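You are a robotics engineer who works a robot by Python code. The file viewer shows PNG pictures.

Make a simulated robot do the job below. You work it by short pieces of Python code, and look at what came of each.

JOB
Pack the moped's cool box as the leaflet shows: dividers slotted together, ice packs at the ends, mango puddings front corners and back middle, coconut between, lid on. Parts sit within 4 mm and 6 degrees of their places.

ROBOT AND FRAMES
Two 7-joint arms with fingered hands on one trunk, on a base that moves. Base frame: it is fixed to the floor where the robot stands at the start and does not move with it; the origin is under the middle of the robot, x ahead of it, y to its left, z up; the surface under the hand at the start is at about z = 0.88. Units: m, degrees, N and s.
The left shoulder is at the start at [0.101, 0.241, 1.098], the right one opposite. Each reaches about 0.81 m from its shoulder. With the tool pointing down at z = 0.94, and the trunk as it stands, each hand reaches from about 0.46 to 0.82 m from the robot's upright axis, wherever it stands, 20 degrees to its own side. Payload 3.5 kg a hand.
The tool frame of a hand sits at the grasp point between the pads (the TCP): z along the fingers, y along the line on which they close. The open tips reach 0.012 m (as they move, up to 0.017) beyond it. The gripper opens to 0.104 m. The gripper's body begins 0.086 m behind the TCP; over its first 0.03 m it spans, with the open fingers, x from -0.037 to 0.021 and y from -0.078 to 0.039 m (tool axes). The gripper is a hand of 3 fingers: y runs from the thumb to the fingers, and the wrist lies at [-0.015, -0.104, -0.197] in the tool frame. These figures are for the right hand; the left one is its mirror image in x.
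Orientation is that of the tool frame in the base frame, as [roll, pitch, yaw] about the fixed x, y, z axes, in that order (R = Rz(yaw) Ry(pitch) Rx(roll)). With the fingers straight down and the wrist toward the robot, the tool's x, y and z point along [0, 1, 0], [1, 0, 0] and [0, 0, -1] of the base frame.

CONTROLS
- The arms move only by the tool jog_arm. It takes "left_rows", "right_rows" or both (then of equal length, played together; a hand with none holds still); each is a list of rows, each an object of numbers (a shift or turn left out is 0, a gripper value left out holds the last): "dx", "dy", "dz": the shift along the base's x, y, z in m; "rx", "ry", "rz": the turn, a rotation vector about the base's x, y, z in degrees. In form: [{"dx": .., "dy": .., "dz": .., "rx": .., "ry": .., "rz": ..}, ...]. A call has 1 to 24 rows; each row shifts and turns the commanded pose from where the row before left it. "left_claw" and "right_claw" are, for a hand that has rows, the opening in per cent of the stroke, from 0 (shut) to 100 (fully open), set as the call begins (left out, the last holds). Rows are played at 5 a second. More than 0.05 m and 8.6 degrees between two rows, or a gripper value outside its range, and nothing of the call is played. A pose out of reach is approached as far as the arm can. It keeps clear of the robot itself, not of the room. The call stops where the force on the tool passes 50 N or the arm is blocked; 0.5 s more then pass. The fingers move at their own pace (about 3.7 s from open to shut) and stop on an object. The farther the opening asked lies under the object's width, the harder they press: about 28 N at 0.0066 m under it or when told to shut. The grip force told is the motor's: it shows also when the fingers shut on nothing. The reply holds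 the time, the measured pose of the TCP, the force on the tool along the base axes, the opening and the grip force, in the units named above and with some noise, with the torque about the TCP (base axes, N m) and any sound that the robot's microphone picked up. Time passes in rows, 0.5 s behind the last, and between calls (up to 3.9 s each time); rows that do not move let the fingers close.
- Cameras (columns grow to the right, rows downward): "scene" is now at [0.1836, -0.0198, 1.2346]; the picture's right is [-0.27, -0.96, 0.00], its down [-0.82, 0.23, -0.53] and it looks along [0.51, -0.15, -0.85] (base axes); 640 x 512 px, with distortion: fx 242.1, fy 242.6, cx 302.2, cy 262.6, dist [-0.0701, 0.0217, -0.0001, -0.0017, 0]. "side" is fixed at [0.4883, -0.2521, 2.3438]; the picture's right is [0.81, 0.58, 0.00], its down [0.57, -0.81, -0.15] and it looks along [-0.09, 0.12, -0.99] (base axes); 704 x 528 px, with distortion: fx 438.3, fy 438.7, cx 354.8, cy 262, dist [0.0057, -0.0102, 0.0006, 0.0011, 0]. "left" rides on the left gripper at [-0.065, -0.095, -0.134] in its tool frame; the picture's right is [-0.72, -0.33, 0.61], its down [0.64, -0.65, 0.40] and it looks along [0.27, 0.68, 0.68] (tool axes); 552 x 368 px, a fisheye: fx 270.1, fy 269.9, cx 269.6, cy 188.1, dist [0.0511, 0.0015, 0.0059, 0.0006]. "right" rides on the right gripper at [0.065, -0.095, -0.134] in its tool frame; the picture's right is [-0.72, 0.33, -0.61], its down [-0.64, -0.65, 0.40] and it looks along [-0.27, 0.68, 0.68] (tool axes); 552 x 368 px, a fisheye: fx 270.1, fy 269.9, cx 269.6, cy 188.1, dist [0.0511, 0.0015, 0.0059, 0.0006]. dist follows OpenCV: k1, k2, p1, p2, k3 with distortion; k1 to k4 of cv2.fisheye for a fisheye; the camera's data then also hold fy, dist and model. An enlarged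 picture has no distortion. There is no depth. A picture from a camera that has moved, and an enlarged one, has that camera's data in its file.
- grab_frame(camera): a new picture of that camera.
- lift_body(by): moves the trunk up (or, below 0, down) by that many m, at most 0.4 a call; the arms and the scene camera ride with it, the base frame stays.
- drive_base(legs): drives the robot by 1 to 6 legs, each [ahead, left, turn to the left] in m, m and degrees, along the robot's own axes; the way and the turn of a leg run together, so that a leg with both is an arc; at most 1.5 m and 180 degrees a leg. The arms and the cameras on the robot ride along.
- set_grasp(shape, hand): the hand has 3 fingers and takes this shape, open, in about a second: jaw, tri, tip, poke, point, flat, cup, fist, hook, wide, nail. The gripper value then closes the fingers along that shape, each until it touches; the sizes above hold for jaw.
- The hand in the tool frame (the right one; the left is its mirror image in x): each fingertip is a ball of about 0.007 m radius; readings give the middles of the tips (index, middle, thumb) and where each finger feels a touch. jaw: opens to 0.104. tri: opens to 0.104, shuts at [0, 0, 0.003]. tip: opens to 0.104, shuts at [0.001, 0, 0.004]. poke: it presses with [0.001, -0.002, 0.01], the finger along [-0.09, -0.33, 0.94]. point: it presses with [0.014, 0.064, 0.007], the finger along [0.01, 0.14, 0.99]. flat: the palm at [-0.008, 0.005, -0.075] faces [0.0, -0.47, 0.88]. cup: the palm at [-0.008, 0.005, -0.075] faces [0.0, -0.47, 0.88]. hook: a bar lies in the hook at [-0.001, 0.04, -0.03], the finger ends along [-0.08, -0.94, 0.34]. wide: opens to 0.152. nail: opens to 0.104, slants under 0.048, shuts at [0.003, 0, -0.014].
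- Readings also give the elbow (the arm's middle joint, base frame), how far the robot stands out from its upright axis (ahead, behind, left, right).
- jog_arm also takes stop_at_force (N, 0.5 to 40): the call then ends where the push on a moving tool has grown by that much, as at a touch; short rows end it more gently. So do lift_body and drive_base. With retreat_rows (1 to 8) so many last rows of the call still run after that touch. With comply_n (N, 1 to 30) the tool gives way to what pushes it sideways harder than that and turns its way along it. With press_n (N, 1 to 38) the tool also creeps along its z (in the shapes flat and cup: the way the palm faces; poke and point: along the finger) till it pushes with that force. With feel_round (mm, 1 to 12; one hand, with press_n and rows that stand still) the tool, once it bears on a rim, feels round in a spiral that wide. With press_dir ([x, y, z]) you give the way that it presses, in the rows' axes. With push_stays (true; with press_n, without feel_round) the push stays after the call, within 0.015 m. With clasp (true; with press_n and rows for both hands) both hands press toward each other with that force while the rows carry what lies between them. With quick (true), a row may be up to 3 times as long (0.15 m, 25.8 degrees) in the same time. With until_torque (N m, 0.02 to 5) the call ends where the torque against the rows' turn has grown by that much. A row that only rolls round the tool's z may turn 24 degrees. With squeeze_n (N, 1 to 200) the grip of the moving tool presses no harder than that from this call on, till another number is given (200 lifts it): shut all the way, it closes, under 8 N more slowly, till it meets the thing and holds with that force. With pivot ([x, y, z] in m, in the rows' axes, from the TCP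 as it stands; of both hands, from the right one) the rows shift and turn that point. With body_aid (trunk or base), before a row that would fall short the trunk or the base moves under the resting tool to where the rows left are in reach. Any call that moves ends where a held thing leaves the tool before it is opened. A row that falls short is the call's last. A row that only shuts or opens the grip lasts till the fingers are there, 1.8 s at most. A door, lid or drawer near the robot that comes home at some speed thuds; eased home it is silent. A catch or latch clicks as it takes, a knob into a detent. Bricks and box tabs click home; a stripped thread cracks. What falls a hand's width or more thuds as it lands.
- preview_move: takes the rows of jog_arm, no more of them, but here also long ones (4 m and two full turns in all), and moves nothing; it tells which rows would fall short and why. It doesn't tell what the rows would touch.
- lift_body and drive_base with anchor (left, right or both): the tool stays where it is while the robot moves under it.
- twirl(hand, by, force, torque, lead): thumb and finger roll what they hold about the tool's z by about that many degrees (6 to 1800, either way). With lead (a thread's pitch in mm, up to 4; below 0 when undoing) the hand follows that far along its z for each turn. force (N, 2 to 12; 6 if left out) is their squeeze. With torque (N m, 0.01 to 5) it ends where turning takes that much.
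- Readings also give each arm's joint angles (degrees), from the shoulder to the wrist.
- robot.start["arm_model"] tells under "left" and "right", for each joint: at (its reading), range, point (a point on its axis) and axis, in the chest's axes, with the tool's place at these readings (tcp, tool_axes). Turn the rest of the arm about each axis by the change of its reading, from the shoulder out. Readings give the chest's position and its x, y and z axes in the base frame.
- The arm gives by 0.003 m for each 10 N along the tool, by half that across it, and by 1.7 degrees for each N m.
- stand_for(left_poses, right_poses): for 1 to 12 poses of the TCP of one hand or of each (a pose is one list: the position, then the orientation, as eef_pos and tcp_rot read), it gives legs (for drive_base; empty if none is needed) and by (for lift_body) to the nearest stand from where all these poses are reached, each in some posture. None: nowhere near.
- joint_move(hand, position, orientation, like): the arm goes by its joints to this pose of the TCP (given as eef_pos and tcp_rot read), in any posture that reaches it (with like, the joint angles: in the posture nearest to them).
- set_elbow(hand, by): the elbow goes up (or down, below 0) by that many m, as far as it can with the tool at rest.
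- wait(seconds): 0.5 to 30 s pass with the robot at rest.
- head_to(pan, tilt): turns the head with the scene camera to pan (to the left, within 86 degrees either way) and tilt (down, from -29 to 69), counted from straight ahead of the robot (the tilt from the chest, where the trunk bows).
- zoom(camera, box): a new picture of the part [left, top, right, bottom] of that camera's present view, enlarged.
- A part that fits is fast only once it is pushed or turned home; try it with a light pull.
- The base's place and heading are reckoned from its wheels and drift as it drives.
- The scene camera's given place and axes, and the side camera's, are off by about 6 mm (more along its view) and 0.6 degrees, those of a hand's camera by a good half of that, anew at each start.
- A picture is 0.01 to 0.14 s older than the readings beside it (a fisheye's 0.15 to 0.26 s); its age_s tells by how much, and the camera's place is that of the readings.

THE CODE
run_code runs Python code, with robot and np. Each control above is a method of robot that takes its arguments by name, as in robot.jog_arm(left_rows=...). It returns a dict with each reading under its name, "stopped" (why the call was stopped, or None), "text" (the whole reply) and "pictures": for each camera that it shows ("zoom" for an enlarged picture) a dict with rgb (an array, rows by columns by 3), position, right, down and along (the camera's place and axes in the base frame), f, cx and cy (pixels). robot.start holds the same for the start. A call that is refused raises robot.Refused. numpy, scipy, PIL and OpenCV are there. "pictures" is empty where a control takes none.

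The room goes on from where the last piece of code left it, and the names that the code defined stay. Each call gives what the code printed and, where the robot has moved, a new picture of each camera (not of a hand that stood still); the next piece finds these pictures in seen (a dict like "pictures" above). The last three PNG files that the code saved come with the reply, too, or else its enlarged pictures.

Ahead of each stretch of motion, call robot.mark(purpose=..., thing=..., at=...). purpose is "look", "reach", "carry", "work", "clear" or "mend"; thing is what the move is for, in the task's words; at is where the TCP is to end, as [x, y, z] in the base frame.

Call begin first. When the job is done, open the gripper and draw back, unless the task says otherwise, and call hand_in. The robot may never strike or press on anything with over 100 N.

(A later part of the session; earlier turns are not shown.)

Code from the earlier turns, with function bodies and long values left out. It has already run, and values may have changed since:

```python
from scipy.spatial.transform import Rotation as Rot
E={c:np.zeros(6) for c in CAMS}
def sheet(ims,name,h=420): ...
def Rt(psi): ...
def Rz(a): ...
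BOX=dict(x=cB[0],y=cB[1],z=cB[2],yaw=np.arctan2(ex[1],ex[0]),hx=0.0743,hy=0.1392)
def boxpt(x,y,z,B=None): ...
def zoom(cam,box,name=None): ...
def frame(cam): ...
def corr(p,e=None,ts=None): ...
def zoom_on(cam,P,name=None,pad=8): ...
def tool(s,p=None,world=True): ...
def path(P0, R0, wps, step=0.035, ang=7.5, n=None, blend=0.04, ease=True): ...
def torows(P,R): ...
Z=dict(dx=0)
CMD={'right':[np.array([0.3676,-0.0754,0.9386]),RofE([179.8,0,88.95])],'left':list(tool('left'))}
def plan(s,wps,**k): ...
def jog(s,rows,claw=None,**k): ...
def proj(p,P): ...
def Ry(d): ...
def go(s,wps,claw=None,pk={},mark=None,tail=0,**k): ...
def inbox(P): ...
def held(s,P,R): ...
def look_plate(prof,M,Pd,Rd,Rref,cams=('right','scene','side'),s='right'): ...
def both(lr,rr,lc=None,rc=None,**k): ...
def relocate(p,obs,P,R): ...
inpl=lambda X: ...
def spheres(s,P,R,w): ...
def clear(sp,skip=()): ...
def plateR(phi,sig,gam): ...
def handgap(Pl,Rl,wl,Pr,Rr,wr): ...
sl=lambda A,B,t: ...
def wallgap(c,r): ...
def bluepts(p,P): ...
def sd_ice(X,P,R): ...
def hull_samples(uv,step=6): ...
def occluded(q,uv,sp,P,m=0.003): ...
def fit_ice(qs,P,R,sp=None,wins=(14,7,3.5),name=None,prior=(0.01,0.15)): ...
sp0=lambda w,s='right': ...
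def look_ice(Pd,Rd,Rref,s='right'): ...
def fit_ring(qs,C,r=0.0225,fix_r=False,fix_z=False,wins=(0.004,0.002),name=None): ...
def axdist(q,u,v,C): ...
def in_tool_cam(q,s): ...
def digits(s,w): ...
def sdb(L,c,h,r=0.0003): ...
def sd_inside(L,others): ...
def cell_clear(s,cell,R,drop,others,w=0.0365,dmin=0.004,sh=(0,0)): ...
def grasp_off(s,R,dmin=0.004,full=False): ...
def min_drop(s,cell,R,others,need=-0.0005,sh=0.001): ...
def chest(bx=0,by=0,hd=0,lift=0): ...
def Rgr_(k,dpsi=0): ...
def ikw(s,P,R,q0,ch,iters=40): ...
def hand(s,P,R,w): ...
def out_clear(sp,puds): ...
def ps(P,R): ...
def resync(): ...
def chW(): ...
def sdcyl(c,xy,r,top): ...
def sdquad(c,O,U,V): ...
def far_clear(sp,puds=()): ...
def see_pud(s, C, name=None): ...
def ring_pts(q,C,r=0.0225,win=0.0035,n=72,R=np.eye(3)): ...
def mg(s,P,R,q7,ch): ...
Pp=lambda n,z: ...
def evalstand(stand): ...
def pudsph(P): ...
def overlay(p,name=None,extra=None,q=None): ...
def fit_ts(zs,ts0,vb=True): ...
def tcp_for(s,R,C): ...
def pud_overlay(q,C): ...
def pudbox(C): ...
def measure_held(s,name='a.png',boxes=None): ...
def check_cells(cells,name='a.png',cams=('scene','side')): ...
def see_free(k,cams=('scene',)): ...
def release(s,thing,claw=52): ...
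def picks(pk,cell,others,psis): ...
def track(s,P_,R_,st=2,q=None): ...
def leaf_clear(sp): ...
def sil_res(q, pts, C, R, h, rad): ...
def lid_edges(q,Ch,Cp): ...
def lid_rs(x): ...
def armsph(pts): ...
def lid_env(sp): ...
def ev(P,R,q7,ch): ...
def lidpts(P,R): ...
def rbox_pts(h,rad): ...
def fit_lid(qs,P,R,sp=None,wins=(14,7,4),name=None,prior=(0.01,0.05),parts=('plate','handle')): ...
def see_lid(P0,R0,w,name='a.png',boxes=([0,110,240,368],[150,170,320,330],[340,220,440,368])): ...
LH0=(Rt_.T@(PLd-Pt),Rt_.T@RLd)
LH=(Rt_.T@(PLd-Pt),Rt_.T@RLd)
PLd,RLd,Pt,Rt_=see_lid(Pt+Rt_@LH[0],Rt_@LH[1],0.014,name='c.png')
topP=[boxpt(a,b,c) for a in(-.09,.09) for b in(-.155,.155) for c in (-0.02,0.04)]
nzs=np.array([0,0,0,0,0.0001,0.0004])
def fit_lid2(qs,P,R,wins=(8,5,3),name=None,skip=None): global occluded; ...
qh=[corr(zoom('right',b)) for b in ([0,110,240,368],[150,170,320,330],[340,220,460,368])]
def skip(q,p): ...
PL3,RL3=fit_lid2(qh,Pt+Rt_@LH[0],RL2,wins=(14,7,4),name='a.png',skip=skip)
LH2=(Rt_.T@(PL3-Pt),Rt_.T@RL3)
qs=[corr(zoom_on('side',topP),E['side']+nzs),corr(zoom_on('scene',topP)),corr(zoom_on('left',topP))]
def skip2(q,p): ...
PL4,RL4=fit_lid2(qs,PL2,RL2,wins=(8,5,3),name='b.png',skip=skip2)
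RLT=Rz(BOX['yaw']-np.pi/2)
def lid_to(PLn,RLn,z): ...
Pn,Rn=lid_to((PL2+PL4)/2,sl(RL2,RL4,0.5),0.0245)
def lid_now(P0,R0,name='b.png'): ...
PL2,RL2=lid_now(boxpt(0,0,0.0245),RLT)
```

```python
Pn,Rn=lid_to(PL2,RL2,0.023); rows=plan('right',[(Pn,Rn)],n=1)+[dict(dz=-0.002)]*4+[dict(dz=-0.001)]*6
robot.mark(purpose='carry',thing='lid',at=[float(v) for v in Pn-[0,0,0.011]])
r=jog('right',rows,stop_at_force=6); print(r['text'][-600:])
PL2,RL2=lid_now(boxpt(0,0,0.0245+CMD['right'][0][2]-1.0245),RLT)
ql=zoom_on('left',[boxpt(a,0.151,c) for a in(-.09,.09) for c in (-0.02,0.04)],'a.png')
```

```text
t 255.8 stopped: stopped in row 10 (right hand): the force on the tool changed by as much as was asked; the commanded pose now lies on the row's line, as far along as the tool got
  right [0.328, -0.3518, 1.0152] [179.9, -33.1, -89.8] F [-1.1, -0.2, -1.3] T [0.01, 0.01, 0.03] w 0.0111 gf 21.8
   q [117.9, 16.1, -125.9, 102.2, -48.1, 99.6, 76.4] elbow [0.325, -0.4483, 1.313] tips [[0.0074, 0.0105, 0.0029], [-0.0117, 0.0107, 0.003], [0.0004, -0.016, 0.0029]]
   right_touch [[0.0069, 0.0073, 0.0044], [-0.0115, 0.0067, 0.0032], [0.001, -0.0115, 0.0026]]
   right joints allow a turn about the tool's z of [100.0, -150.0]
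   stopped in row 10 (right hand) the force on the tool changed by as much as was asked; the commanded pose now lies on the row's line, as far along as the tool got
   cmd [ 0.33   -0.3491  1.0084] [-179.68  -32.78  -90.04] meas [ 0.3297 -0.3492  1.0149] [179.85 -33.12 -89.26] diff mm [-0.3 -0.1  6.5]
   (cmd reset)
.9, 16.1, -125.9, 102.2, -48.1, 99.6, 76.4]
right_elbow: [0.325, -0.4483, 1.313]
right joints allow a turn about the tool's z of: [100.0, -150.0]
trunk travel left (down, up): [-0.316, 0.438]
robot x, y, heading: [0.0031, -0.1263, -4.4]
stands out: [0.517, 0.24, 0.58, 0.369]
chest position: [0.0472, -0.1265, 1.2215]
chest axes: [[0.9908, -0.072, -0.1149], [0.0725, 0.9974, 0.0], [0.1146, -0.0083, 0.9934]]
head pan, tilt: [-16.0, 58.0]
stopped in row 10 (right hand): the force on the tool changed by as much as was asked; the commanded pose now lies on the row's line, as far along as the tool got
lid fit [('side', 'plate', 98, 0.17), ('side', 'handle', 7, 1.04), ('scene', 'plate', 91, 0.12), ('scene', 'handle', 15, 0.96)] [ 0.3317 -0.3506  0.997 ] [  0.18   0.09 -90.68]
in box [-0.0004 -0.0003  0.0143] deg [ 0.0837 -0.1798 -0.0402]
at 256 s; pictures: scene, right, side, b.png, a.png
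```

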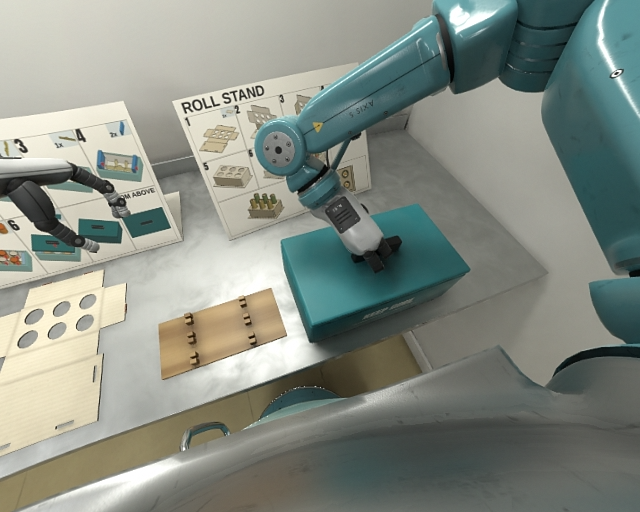

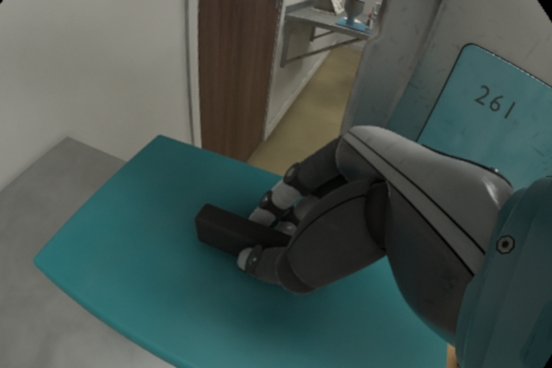

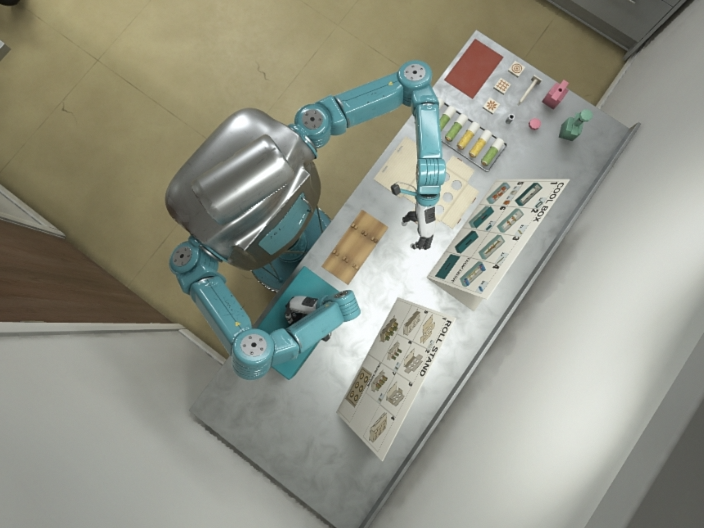

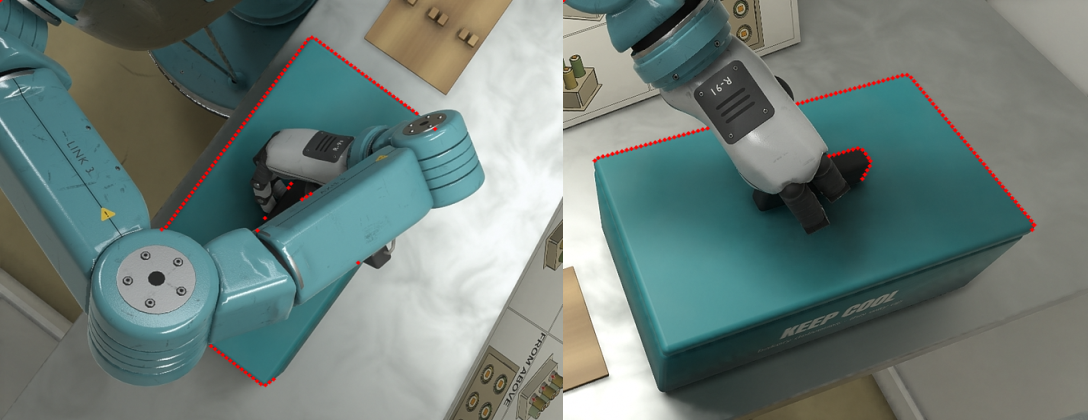

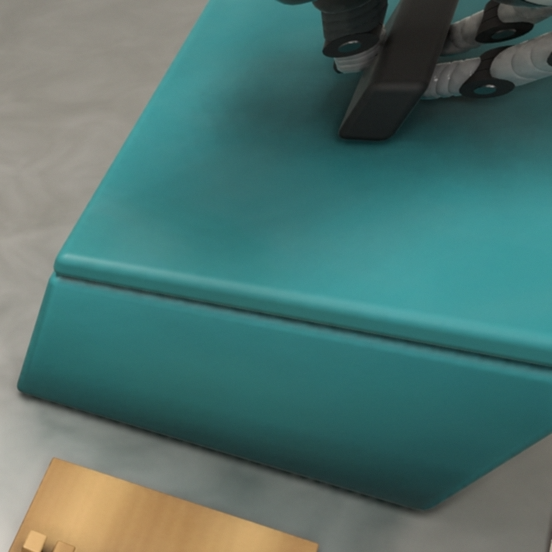

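```python
robot.mark(purpose='work',thing='lid',at=[float(v) for v in CMD['right'][0]])
r=jog('right',[Z]*5,press_n=20,press_dir=[0,0,-1]); print(r['text'])
PL2,RL2=lid_now(boxpt(0,0,0.0143),RLT)
ql=zoom_on('left',[boxpt(a,0.151,c) for a in(-.09,.09) for c in (-0.02,0.04)],'a.png')
```

```text
t 257.1 stopped: None
  right [0.3275, -0.3519, 1.0127] [-179.9, -33.4, -89.6] F [2.8, -2.7, 16.2] T [0.02, 0.03, 0.12] w 0.0125 gf 22.5
   q [117.5, 15.8, -125.9, 102.0, -48.5, 99.7, 76.6] elbow [0.3272, -0.4477, 1.312] tips [[0.0036, 0.0122, 0.0026], [-0.0087, 0.0105, 0.0034], [0.0027, -0.0151, 0.0036]]
   left_mean force [-0.23, -0.02, 0.11]
   right_mean force [1.72, -1.92, 12.69]
   right_touch [[0.0043, 0.0073, 0.0023], [-0.0098, 0.007, 0.0031], [0.0023, -0.0112, 0.0026]]
   right joints allow a turn about the tool's z of [100.0, -150.0]
   cmd [ 0.3297 -0.3492  1.0149] [179.85 -33.12 -89.26] meas [ 0.3297 -0.3483  1.0127] [179.97 -33.3  -89.09] diff mm [ 0.   0.9 -2.2]
time_s: 257.1
left_eef_pos: [0.4619, 0.0477, 1.0892]
left_tcp_rot: [-177.5, 19.4, 60.7]
left_force: [0.2, 0.2, -0.4]
left_mean force: [-0.23, -0.02, 0.11]
left_wrist_torque: [0.0, -0.01, 0.01]
left_grip_width: 0.054
left_finger_force: 0.1
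left_shape: jaw
left_fingertips: [[-0.0057, 0.0337, 0.004], [0.0116, 0.0343, 0.0036], [0.0, -0.0352, 0.0028]]
left_joint angles: [92.4, 68.8, -74.1, 119.3, 94.7, -62.2, 31.7]
left_elbow: [0.2359, 0.3712, 1.2205]
right_eef_pos: [0.3275, -0.3519, 1.0127]
right_tcp_rot: [-179.9, -33.4, -89.6]
right_force: [2.8, -2.7, 16.2]
right_mean force: [1.72, -1.92, 12.69]
right_wrist_torque: [0.02, 0.03, 0.12]
right_grip_width: 0.0125
right_finger_force: 22.5
right_shape: jaw
right_fingertips: [[0.0036, 0.0122, 0.0026], [-0.0087, 0.0105, 0.0034], [0.0027, -0.0151, 0.0036]]
right_touch: [[0.0043, 0.0073, 0.0023], [-0.0098, 0.007, 0.0031], [0.0023, -0.0112, 0.0026]]
right_joint angles: [117.5, 15.8, -125.9, 102.0, -48.5, 99.7, 76.6]
right_elbow: [0.3272, -0.4477, 1.312]
right joints allow a turn about the tool's z of: [100.0, -150.0]
trunk travel left (down, up): [-0.316, 0.438]
robot x, y, heading: [0.0031, -0.1263, -4.4]
stands out: [0.516, 0.24, 0.581, 0.367]
chest position: [0.0467, -0.1263, 1.2216]
chest axes: [[0.9908, -0.072, -0.1144], [0.0725, 0.9974, -0.0001], [0.1141, -0.0082, 0.9934]]
head pan, tilt: [-16.0, 58.0]
lid fit [('side', 'plate', 97, 0.14), ('side', 'handle', 6, 1.01), ('scene', 'plate', 90, 0.07), ('scene', 'handle', 16, 0.97)] [ 0.3317 -0.3506  0.997 ] [  0.17   0.08 -90.69]
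in box [-0.0005 -0.0003  0.0142] deg [ 0.0759 -0.1753 -0.0498]
at 257 s; pictures: scene, side, b.png, a.png
```

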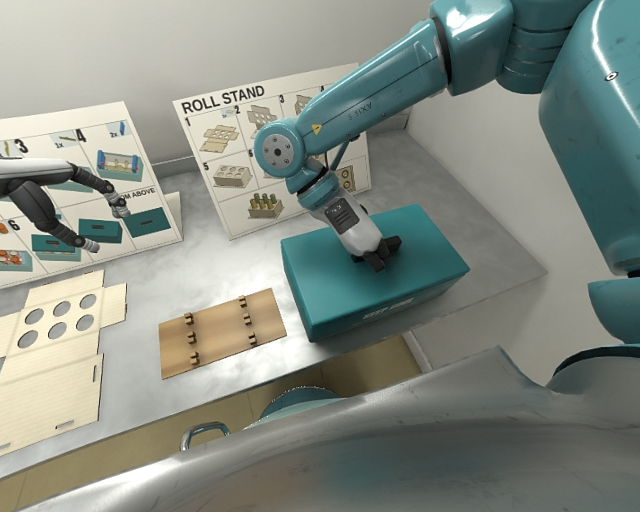

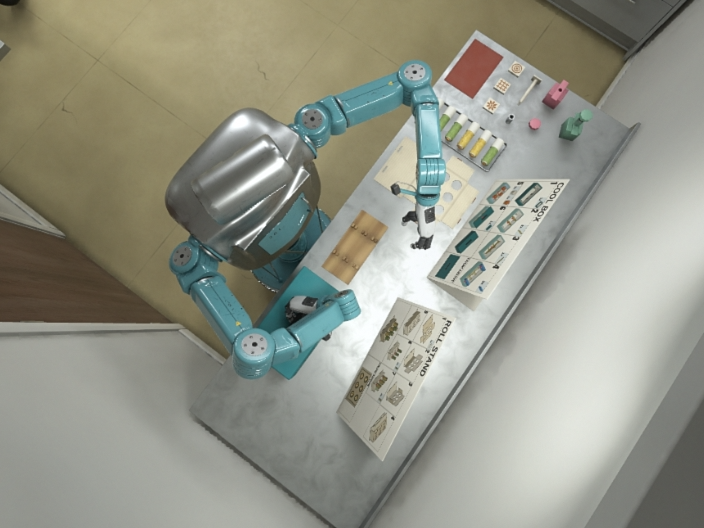

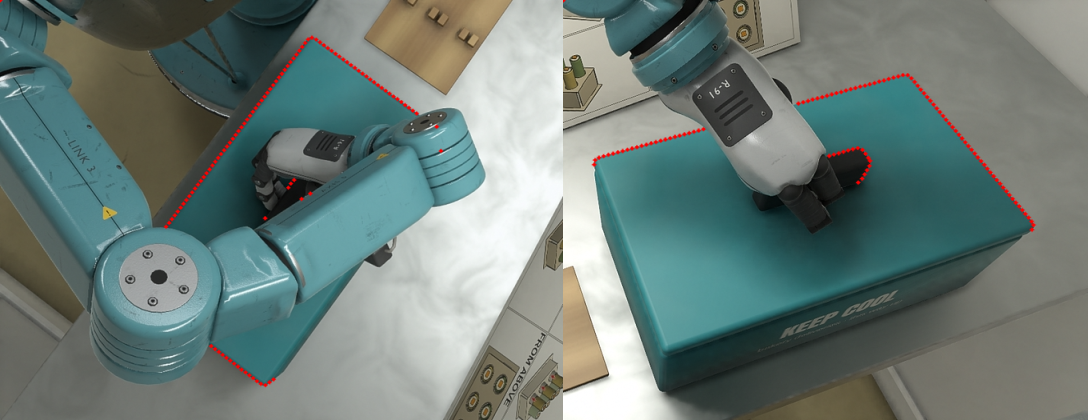

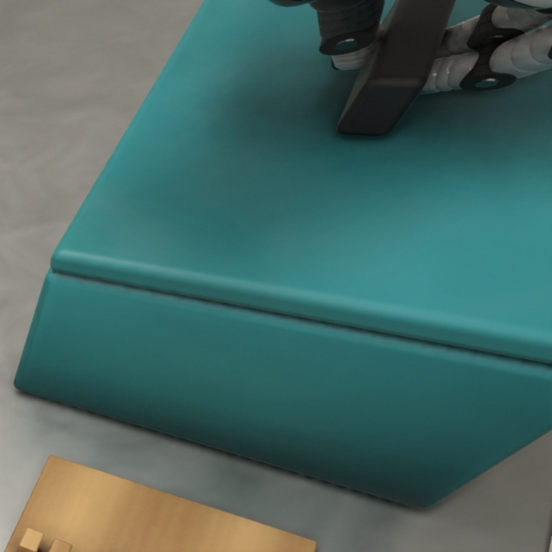

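```python
a=zoom_on('scene',[boxpt(-0.0865,-0.151,0.005)],pad=14); b=zoom_on('scene',[boxpt(-0.0865,0.151,0.005)],pad=18); c=zoom_on('left',[boxpt(0.0865,0.151,0.005)],pad=20)
sheet([a['rgb'],b['rgb'],c['rgb']],'a.png')
zoom('side',[425,200,505,290],'b.png'); zoom('scene',[20,170,190,275],'c.png')
```

```text
at 257 s; pictures: a.png, b.png, c.png
```

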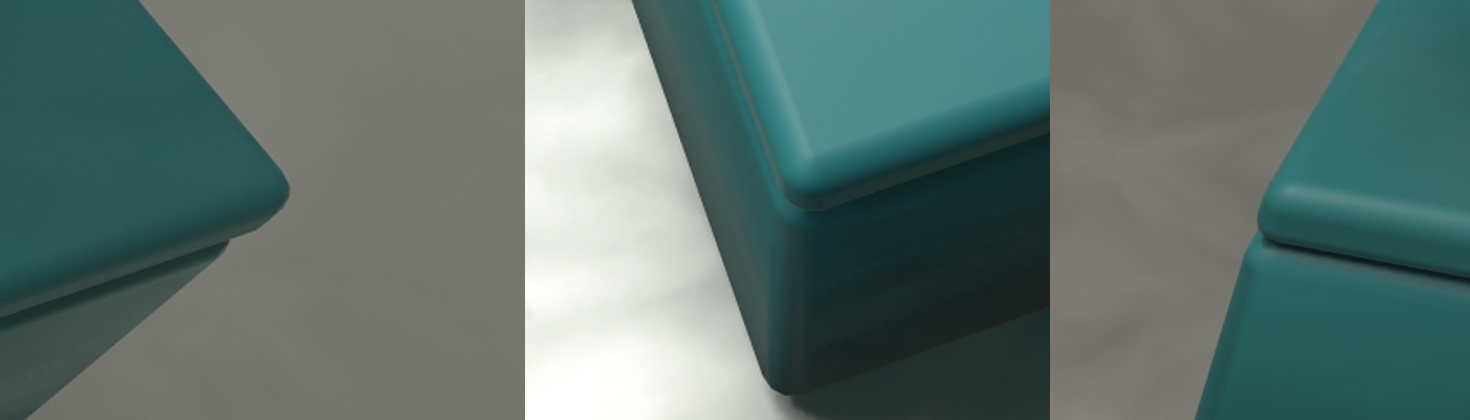

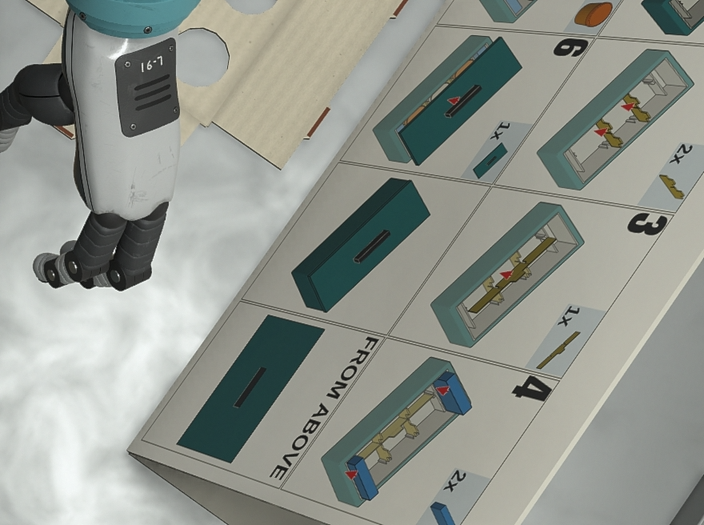

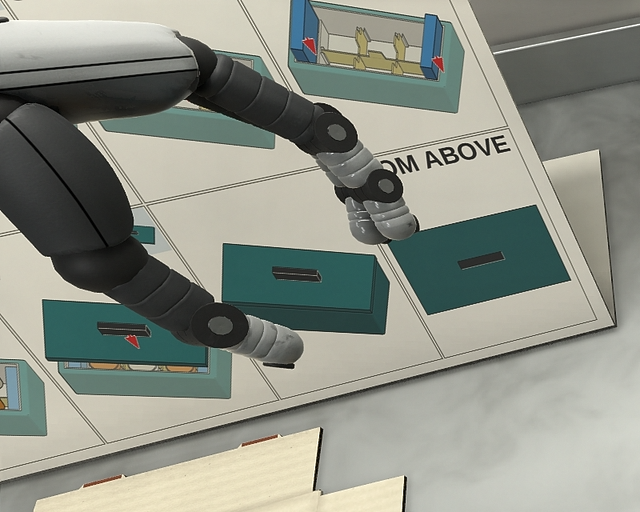

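```python
r=jog('right',[dict(dz=0.001)]*4+[Z]*2,stop_at_force=7)
PL2,RL2=lid_now(boxpt(0,0,0.015),RLT)
ql=zoom_on('left',[boxpt(a,0.151,c) for a in(-.09,.09) for c in (-0.02,0.04)],'a.png')
```

```text
t 258.6 stopped: None
  right [0.3275, -0.3517, 1.013] [-180.0, -33.2, -89.7] F [3.6, -1.5, 8.5] T [0.0, 0.01, 0.02] w 0.0125 gf 22.3
   q [117.6, 15.9, -125.9, 102.1, -48.3, 99.6, 76.6] elbow [0.3243, -0.4519, 1.309] tips [[0.0059, 0.0125, 0.0029], [-0.0087, 0.0105, 0.0034], [0.001, -0.0147, 0.0031]]
   left_mean force [-0.12, -0.15, -0.43]
   right_mean force [2.83, -1.55, 8.54]
   right_touch [[0.0059, 0.0069, 0.0027], [-0.0104, 0.0076, 0.0022], [0.0011, -0.0112, 0.0031]]
   right joints allow a turn about the tool's z of [100.0, -150.0]
   cmd [ 0.3297 -0.3492  1.0189] [179.85 -33.12 -89.26] meas [ 0.3293 -0.3485  1.0135] [-180.    -33.28  -89.4 ] diff mm [-0.4  0.7 -5.4]
   (cmd reset)
lid fit [('side', 'plate', 96, 0.14), ('side', 'handle', 6, 1.15), ('scene', 'plate', 89, 0.06), ('scene', 'handle', 16, 0.97)] [ 0.3317 -0.3506  0.997 ] [  0.19   0.1  -90.68]
in box [-0.0005 -0.0002  0.0143] deg [ 0.1014 -0.1897 -0.0411]
at 259 s; pictures: scene, side, b.png, a.png
```

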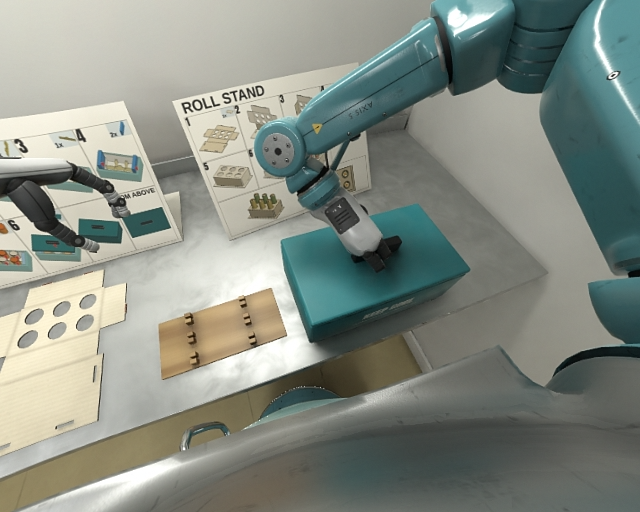

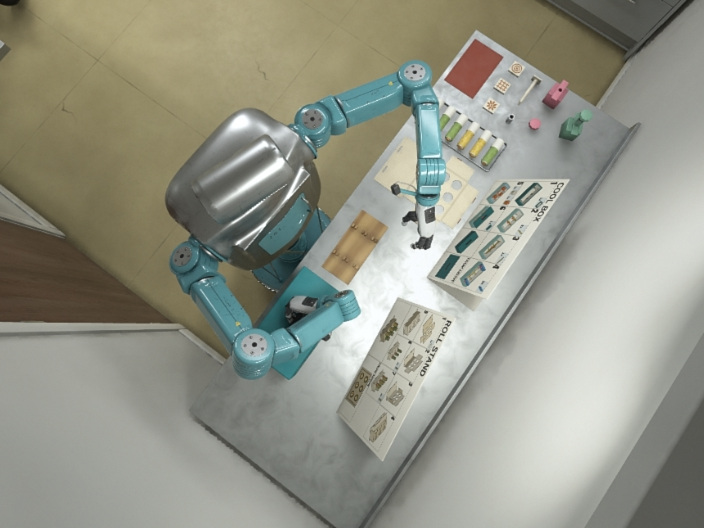

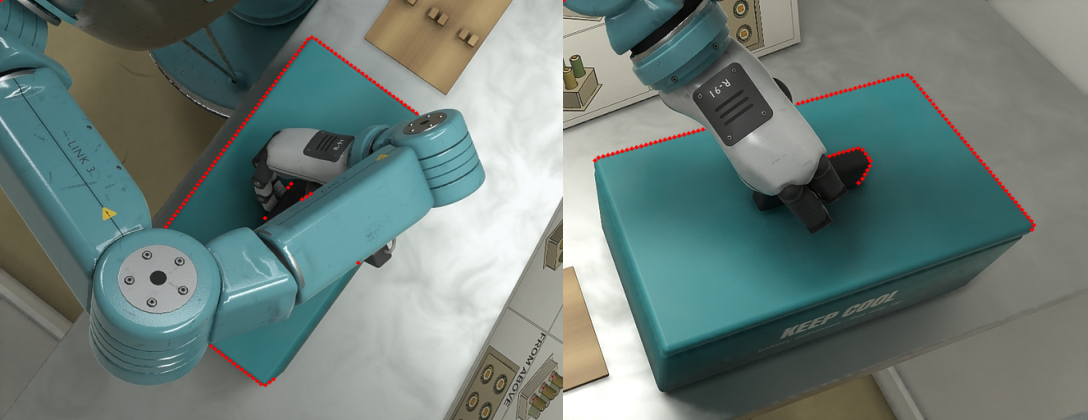

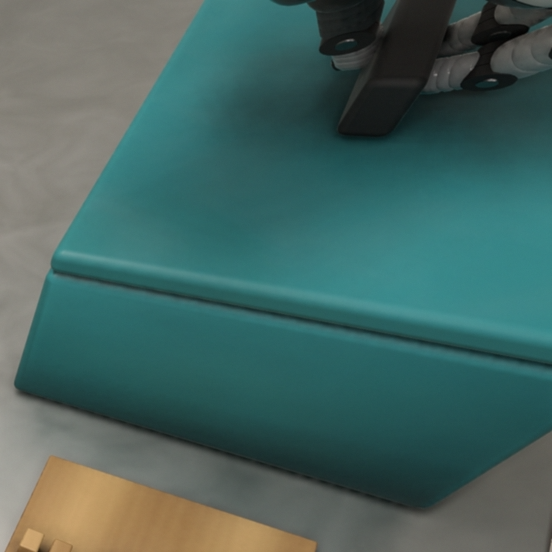

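```python
r=jog('right',[dict(dz=0.002,dx=0.0004)]*2+[dict(dz=0.002)]*2+[Z]*2,stop_at_force=16)
PL2,RL2=lid_now(boxpt(0,0,0.016),RLT)
ql=zoom_on('left',[boxpt(a,0.151,c) for a in(-.09,.09) for c in (-0.02,0.04)],'a.png')
```

```text
t 259.9 stopped: None
  right [0.3277, -0.3529, 1.0169] [179.9, -33.0, -89.9] F [-0.5, -0.3, -2.6] T [0.01, 0.0, -0.05] w 0.0122 gf 21.4
   q [118.1, 16.3, -125.6, 102.2, -47.8, 100.0, 76.4] elbow [0.3265, -0.4514, 1.3125] tips [[0.0056, 0.0115, 0.0042], [-0.0095, 0.0119, 0.0035], [0.001, -0.0147, 0.0031]]
   left_mean force [0.18, -0.09, 0.0]
   right_mean force [0.09, 0.37, -3.29]
   right_touch [[0.0064, 0.0075, 0.0039], [-0.0097, 0.0068, 0.0035], [0.0004, -0.0102, 0.0028]]
   right joints allow a turn about the tool's z of [100.0, -150.0]
   cmd [ 0.3301 -0.3485  1.0215] [-180.    -33.28  -89.4 ] meas [ 0.3296 -0.3488  1.0172] [179.79 -32.92 -89.34] diff mm [-0.5 -0.3 -4.3]
   (cmd reset)
lid fit [('side', 'plate', 98, 0.14), ('side', 'handle', 7, 0.68), ('scene', 'plate', 92, 0.1), ('scene', 'handle', 16, 0.98)] [ 0.3317 -0.3505  1.0006] [  0.23   0.49 -90.24]
in box [-0.0004 -0.0001  0.0179] deg [ 0.493  -0.2329  0.401 ]
at 260 s; pictures: scene, right, side, b.png, a.png
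```

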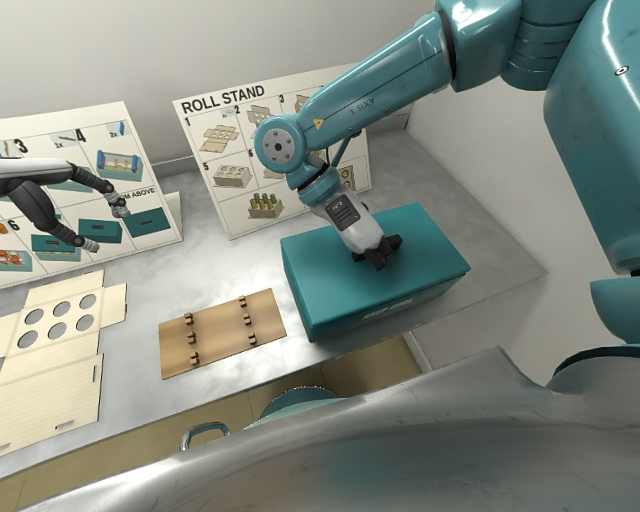

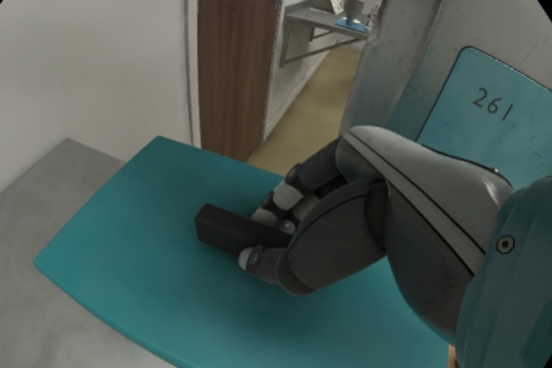

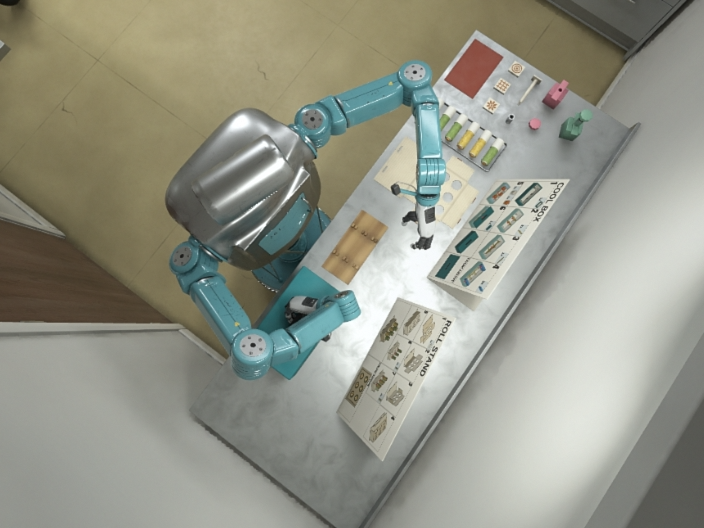

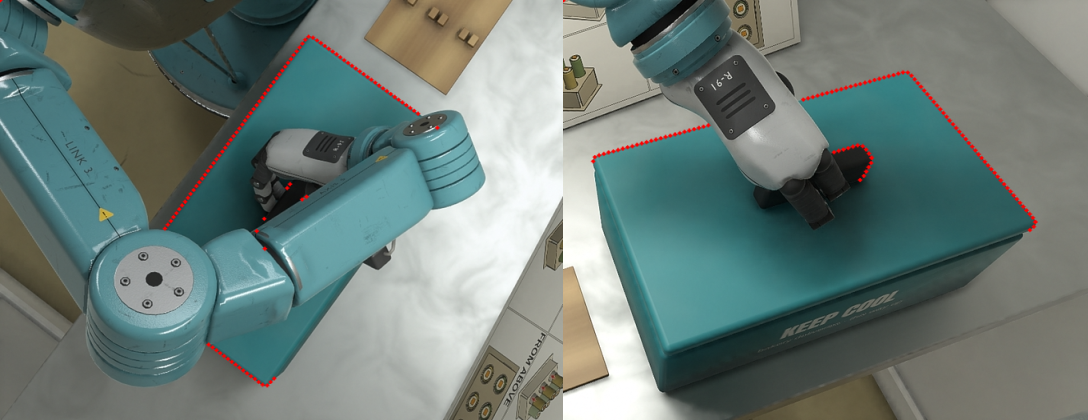

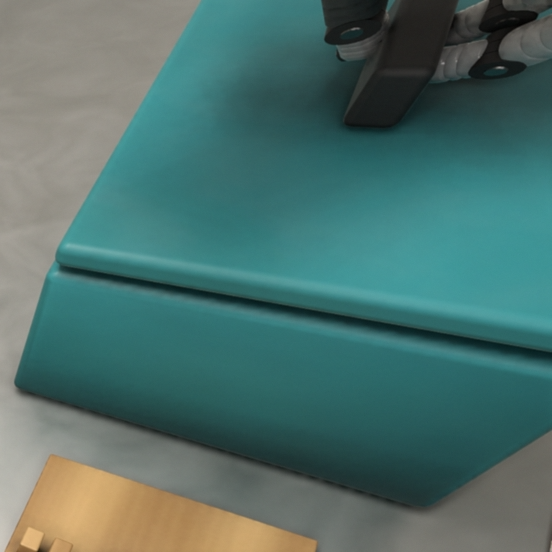

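```python
Pn,Rn=lid_to(PL2,RL2,0.0143); P,R=CMD['right']; Pn[:2]=(Pn[:2]+P[:2])/2
rows=plan('right',[(Pn,Rn)],n=2); print(rows)
r=jog('right',rows)
r=jog('right',[Z]*9,press_n=34,press_dir=[0,0,-1]); print([l for l in r['text'].split('\n') if 'sound' in l or 'hear' in l or 'click' in l])
PL2,RL2=lid_now(boxpt(0,0,0.0143),RLT)
ql=zoom_on('left',[boxpt(a,0.151,c) for a in(-.09,.09) for c in (-0.02,0.04)],'a.png')
```

```text
[{'dx': 0.000131, 'dy': 7.3e-05, 'dz': -0.001783, 'rx': -0.245634, 'ry': 0.118217, 'rz': -0.200498}, {'dx': 0.000131, 'dy': 7.3e-05, 'dz': -0.001783, 'rx': -0.245634, 'ry': 0.118217, 'rz': -0.200498}]
t 260.8 stopped: None
  right [0.3298, -0.3534, 1.0148] [179.6, -33.5, -90.2] F [0.0, 0.1, -2.7] T [0.07, -0.02, -0.01] w 0.0122 gf 21.8
   q [117.5, 15.8, -125.9, 101.3, -47.7, 100.1, 76.8] elbow [0.3254, -0.4502, 1.3119] tips [[0.0056, 0.0115, 0.0042], [-0.0095, 0.0119, 0.0035], [0.0006, -0.0151, 0.0027]]
   right_touch [[0.0057, 0.008, 0.0035], [-0.0105, 0.0066, 0.0035], [-0.0006, -0.0101, 0.0033]]
   right joints allow a turn about the tool's z of [100.0, -160.0]
   cmd [ 0.3299 -0.3487  1.0136] [179.51 -33.41 -89.59] meas [ 0.3311 -0.3498  1.0144] [179.66 -33.66 -89.91] diff mm [ 1.2 -1.2  0.7]
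t 262.7 stopped: None
  right [0.329, -0.3527, 1.0123] [179.7, -34.3, -89.7] F [1.3, -3.8, 29.1] T [0.03, 0.1, 0.14] w 0.013 gf 21.4
   q [116.9, 15.3, -126.0, 101.1, -48.4, 100.3, 77.0] elbow [0.3296, -0.4472, 1.3066] tips [[0.0072, 0.0109, 0.0029], [-0.0101, 0.0117, 0.0021], [0.0018, -0.0159, 0.0029]]
   left_mean force [-0.05, -0.13, 0.02]
   right_mean force [1.13, -2.69, 24.52]
   right_touch [[0.0072, 0.0074, 0.0027], [-0.0127, 0.0078, 0.007], [0.002, -0.0106, 0.0028]]
   right joints allow a turn about the tool's z of [90.0, -160.0]
   cmd [ 0.3299 -0.3487  1.0136] [179.51 -33.41 -89.59] meas [ 0.3303 -0.3494  1.0122] [179.72 -34.2  -89.3 ] diff mm [ 0.4 -0.7 -1.5]
[]
lid fit [('side', 'plate', 97, 0.16), ('side', 'handle', 7, 0.93), ('scene', 'plate', 92, 0.07), ('scene', 'handle', 17, 1.02)] [ 0.3322 -0.3506  0.9971] [  0.08   0.1  -90.45]
in box [-0.     -0.0002  0.0143] deg [ 0.1026 -0.0859  0.1928]
at 263 s; pictures: scene, right, side, b.png, a.png
```

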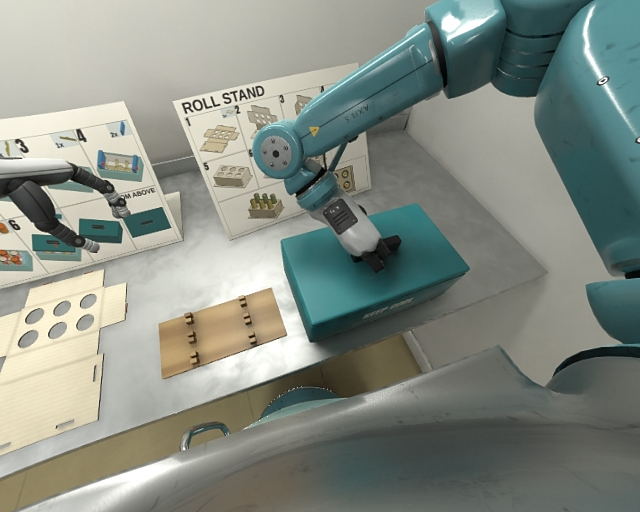

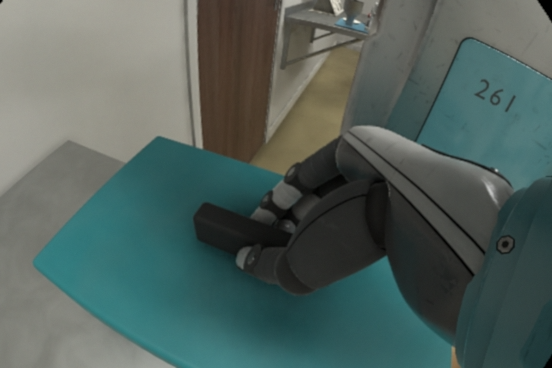

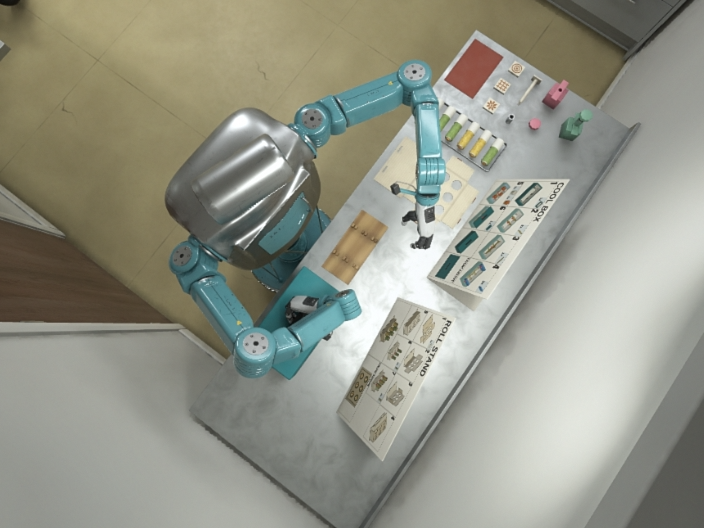

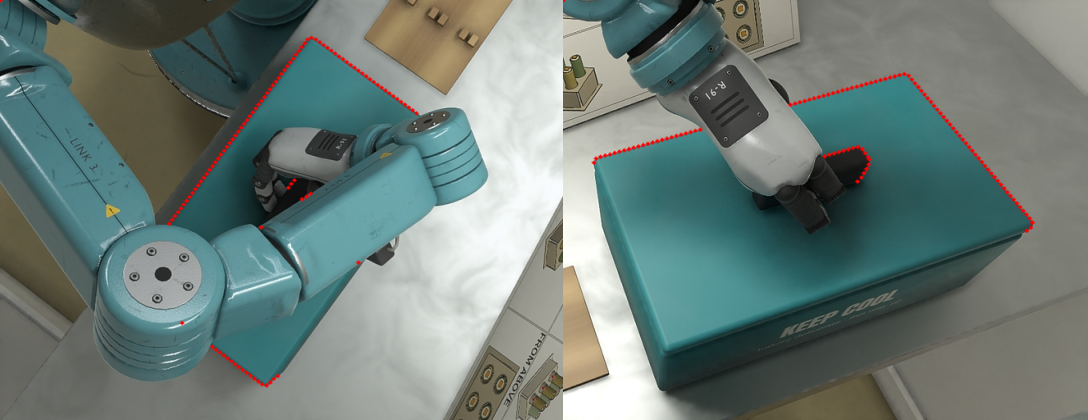

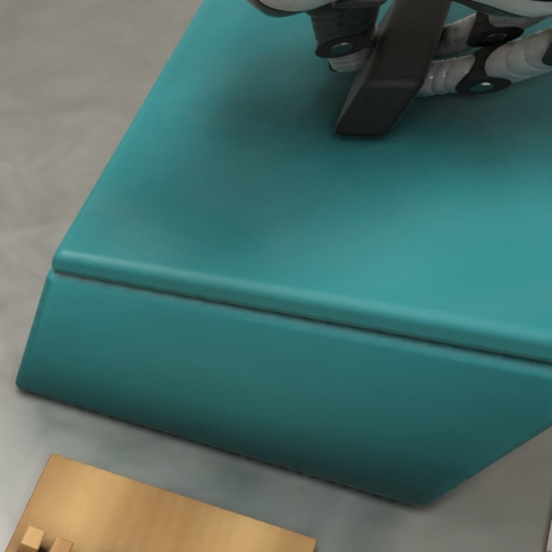

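```python
Pend=np.array([0.40,-0.52,1.12])
robot.mark(purpose='clear',thing='lid',at=[float(v) for v in Pend])
r=jog('right',[dict(dz=0.004)]*3)
resync(); P,R=CMD['right']
Rend=Rt(-60)@Ry(20)
wps=[(P+[0,0.005,0.045],R),(Pend,Rend)]
P_,R_=path(P,R,wps,n=10,blend=0.04); print([lid_env(hand('right',P_[i],R_[i].as_matrix(),0.05)) for i in range(11)])
rows=[Z]+torows(P_,R_); pv=robot.preview_move(right_rows=rows)['text']; print(pv)
if pv.startswith('every') and abs(r['right_force'][2])<8: r=jog('right',rows,70)
```

```text
t 263.6 stopped: None
  right [0.3293, -0.3517, 1.0139] [179.8, -33.6, -89.9] F [0.4, -0.6, 0.9] T [0.09, 0.0, -0.02] w 0.0124 gf 22.1
   q [117.4, 15.7, -125.8, 101.5, -48.1, 100.1, 76.9] elbow [0.3283, -0.446, 1.3097] tips [[0.0072, 0.0109, 0.0029], [-0.0113, 0.0131, 0.0033], [0.0029, -0.0146, 0.0023]]
   right_touch [[0.0072, 0.0075, 0.0029], [-0.011, 0.0075, 0.0053], [0.001, -0.0107, 0.0025]]
   right joints allow a turn about the tool's z of [100.0, -160.0]
   cmd [ 0.3299 -0.3487  1.0256] [179.51 -33.41 -89.59] meas [ 0.3305 -0.3484  1.0132] [179.79 -33.7  -89.64] diff mm [  0.6   0.2 -12.4]
   (cmd reset)
[(14, 'box'), (27, 'box'), (52, 'box'), (66, 'box'), (75, 'box'), (84, 'box'), (93, 'box'), (101, 'box'), (110, 'box'), (120, 'box'), (127, 'box')]
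every row is in reach
right fingertips at the last pose, as now bent (base frame): [[0.391, -0.536, 1.119], [0.382, -0.522, 1.112], [0.411, -0.519, 1.117]]
t 267.5 stopped: None
  right [0.397, -0.5238, 1.1198] [179.9, -20.0, -60.4] F [-0.3, 0.1, 0.2] T [0.03, 0.01, 0.02] w 0.0754 gf 0.1
   q [136.9, 41.8, -130.1, 102.7, -71.6, 115.3, 18.9] elbow [0.2318, -0.568, 1.3613] tips [[0.006, 0.0428, 0.0053], [-0.0104, 0.0434, 0.0035], [0.0, -0.0453, 0.0026]]
   right joints allow a turn about the tool's z of [170.0, -170.0]
   cmd [ 0.4  -0.52  1.12] [180. -20. -60.] meas [ 0.3997 -0.52    1.1195] [179.89 -20.01 -59.89] diff mm [-0.3  0.  -0.5]
at 268 s; pictures: scene, right, side
```

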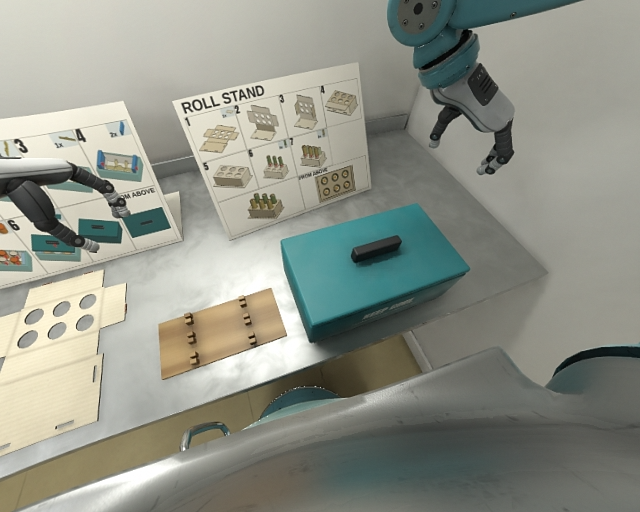

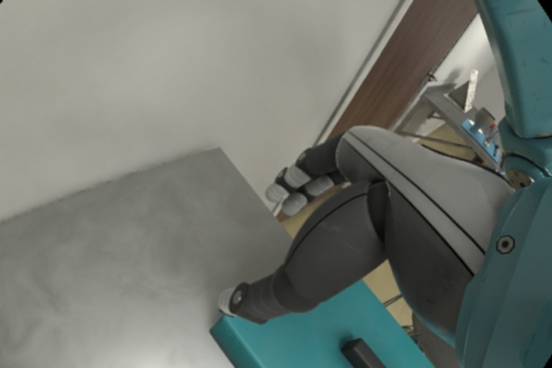

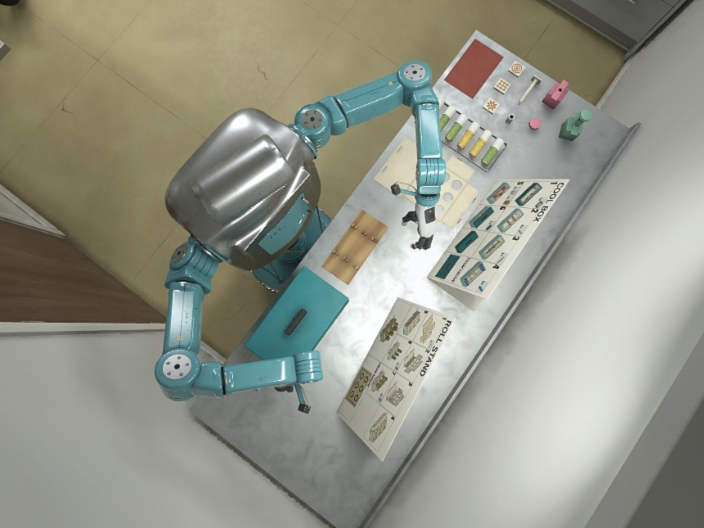

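```python
PL2,RL2=lid_now(boxpt(0,0,0.0143),RLT)
zoom_on('left',[boxpt(a,b,c) for a in(-.09,.09) for b in (-.15,.15) for c in (-0.1,0.04)],'a.png')
s0=robot.start['pictures']['side']['rgb']; s1=frame('side')['rgb']; sheet([s0,s1],'c.png',528)
```

```text
lid fit [('side', 'plate', 117, 0.18), ('side', 'handle', 46, 1.06), ('scene', 'plate', 110, 0.22), ('scene', 'handle', 32, 0.74)] [ 0.3323 -0.3506  0.9973] [ -0.13   0.17 -90.44]
in box [ 0.0002 -0.0002  0.0145] deg [0.1671 0.1283 0.1949]
at 268 s; pictures: b.png, a.png, c.png
```

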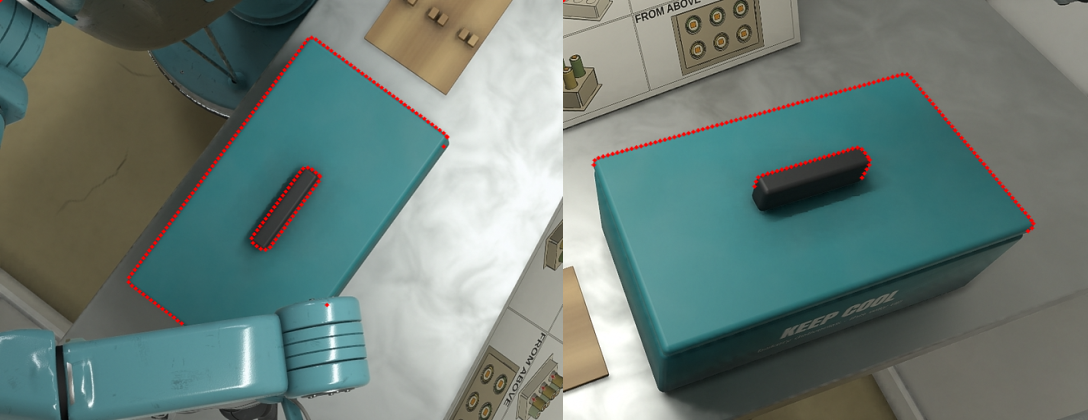

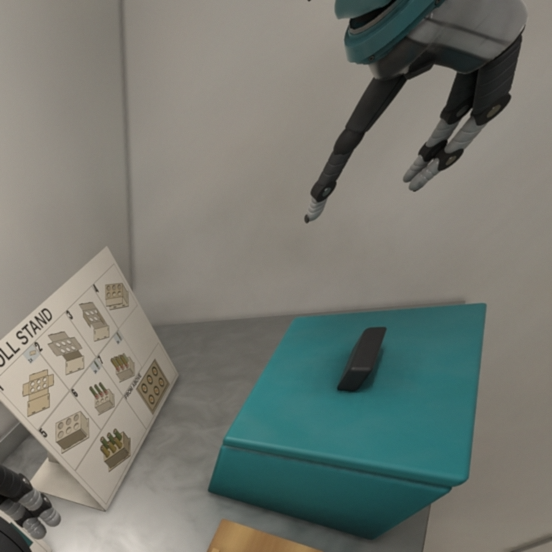

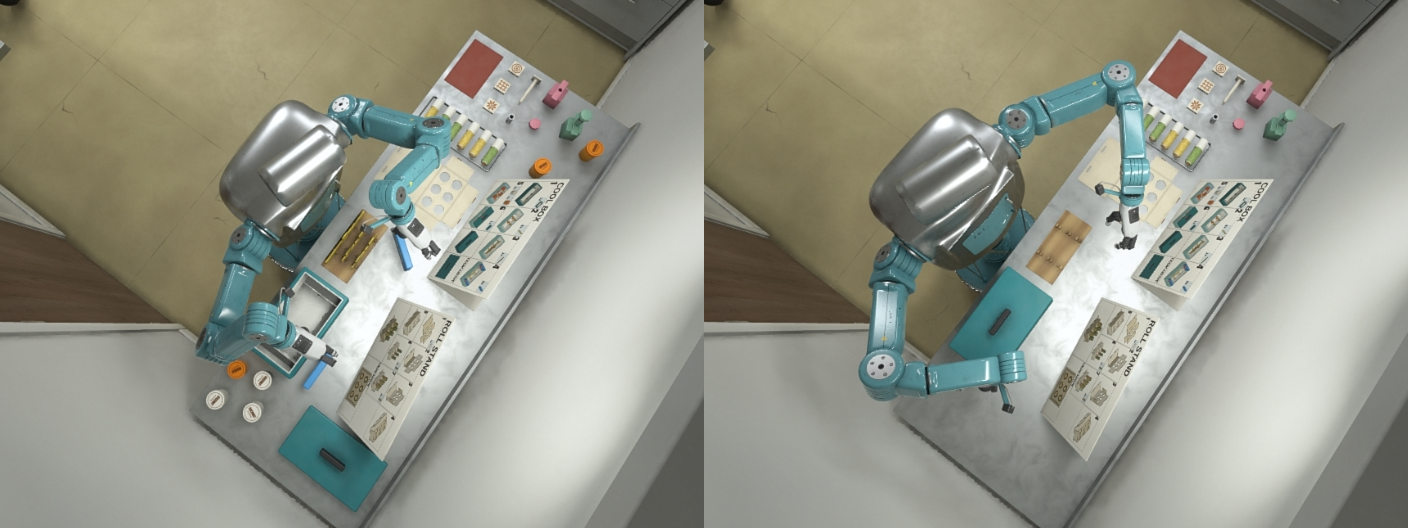

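Request:
hand_in()

```text
Handed in.
```

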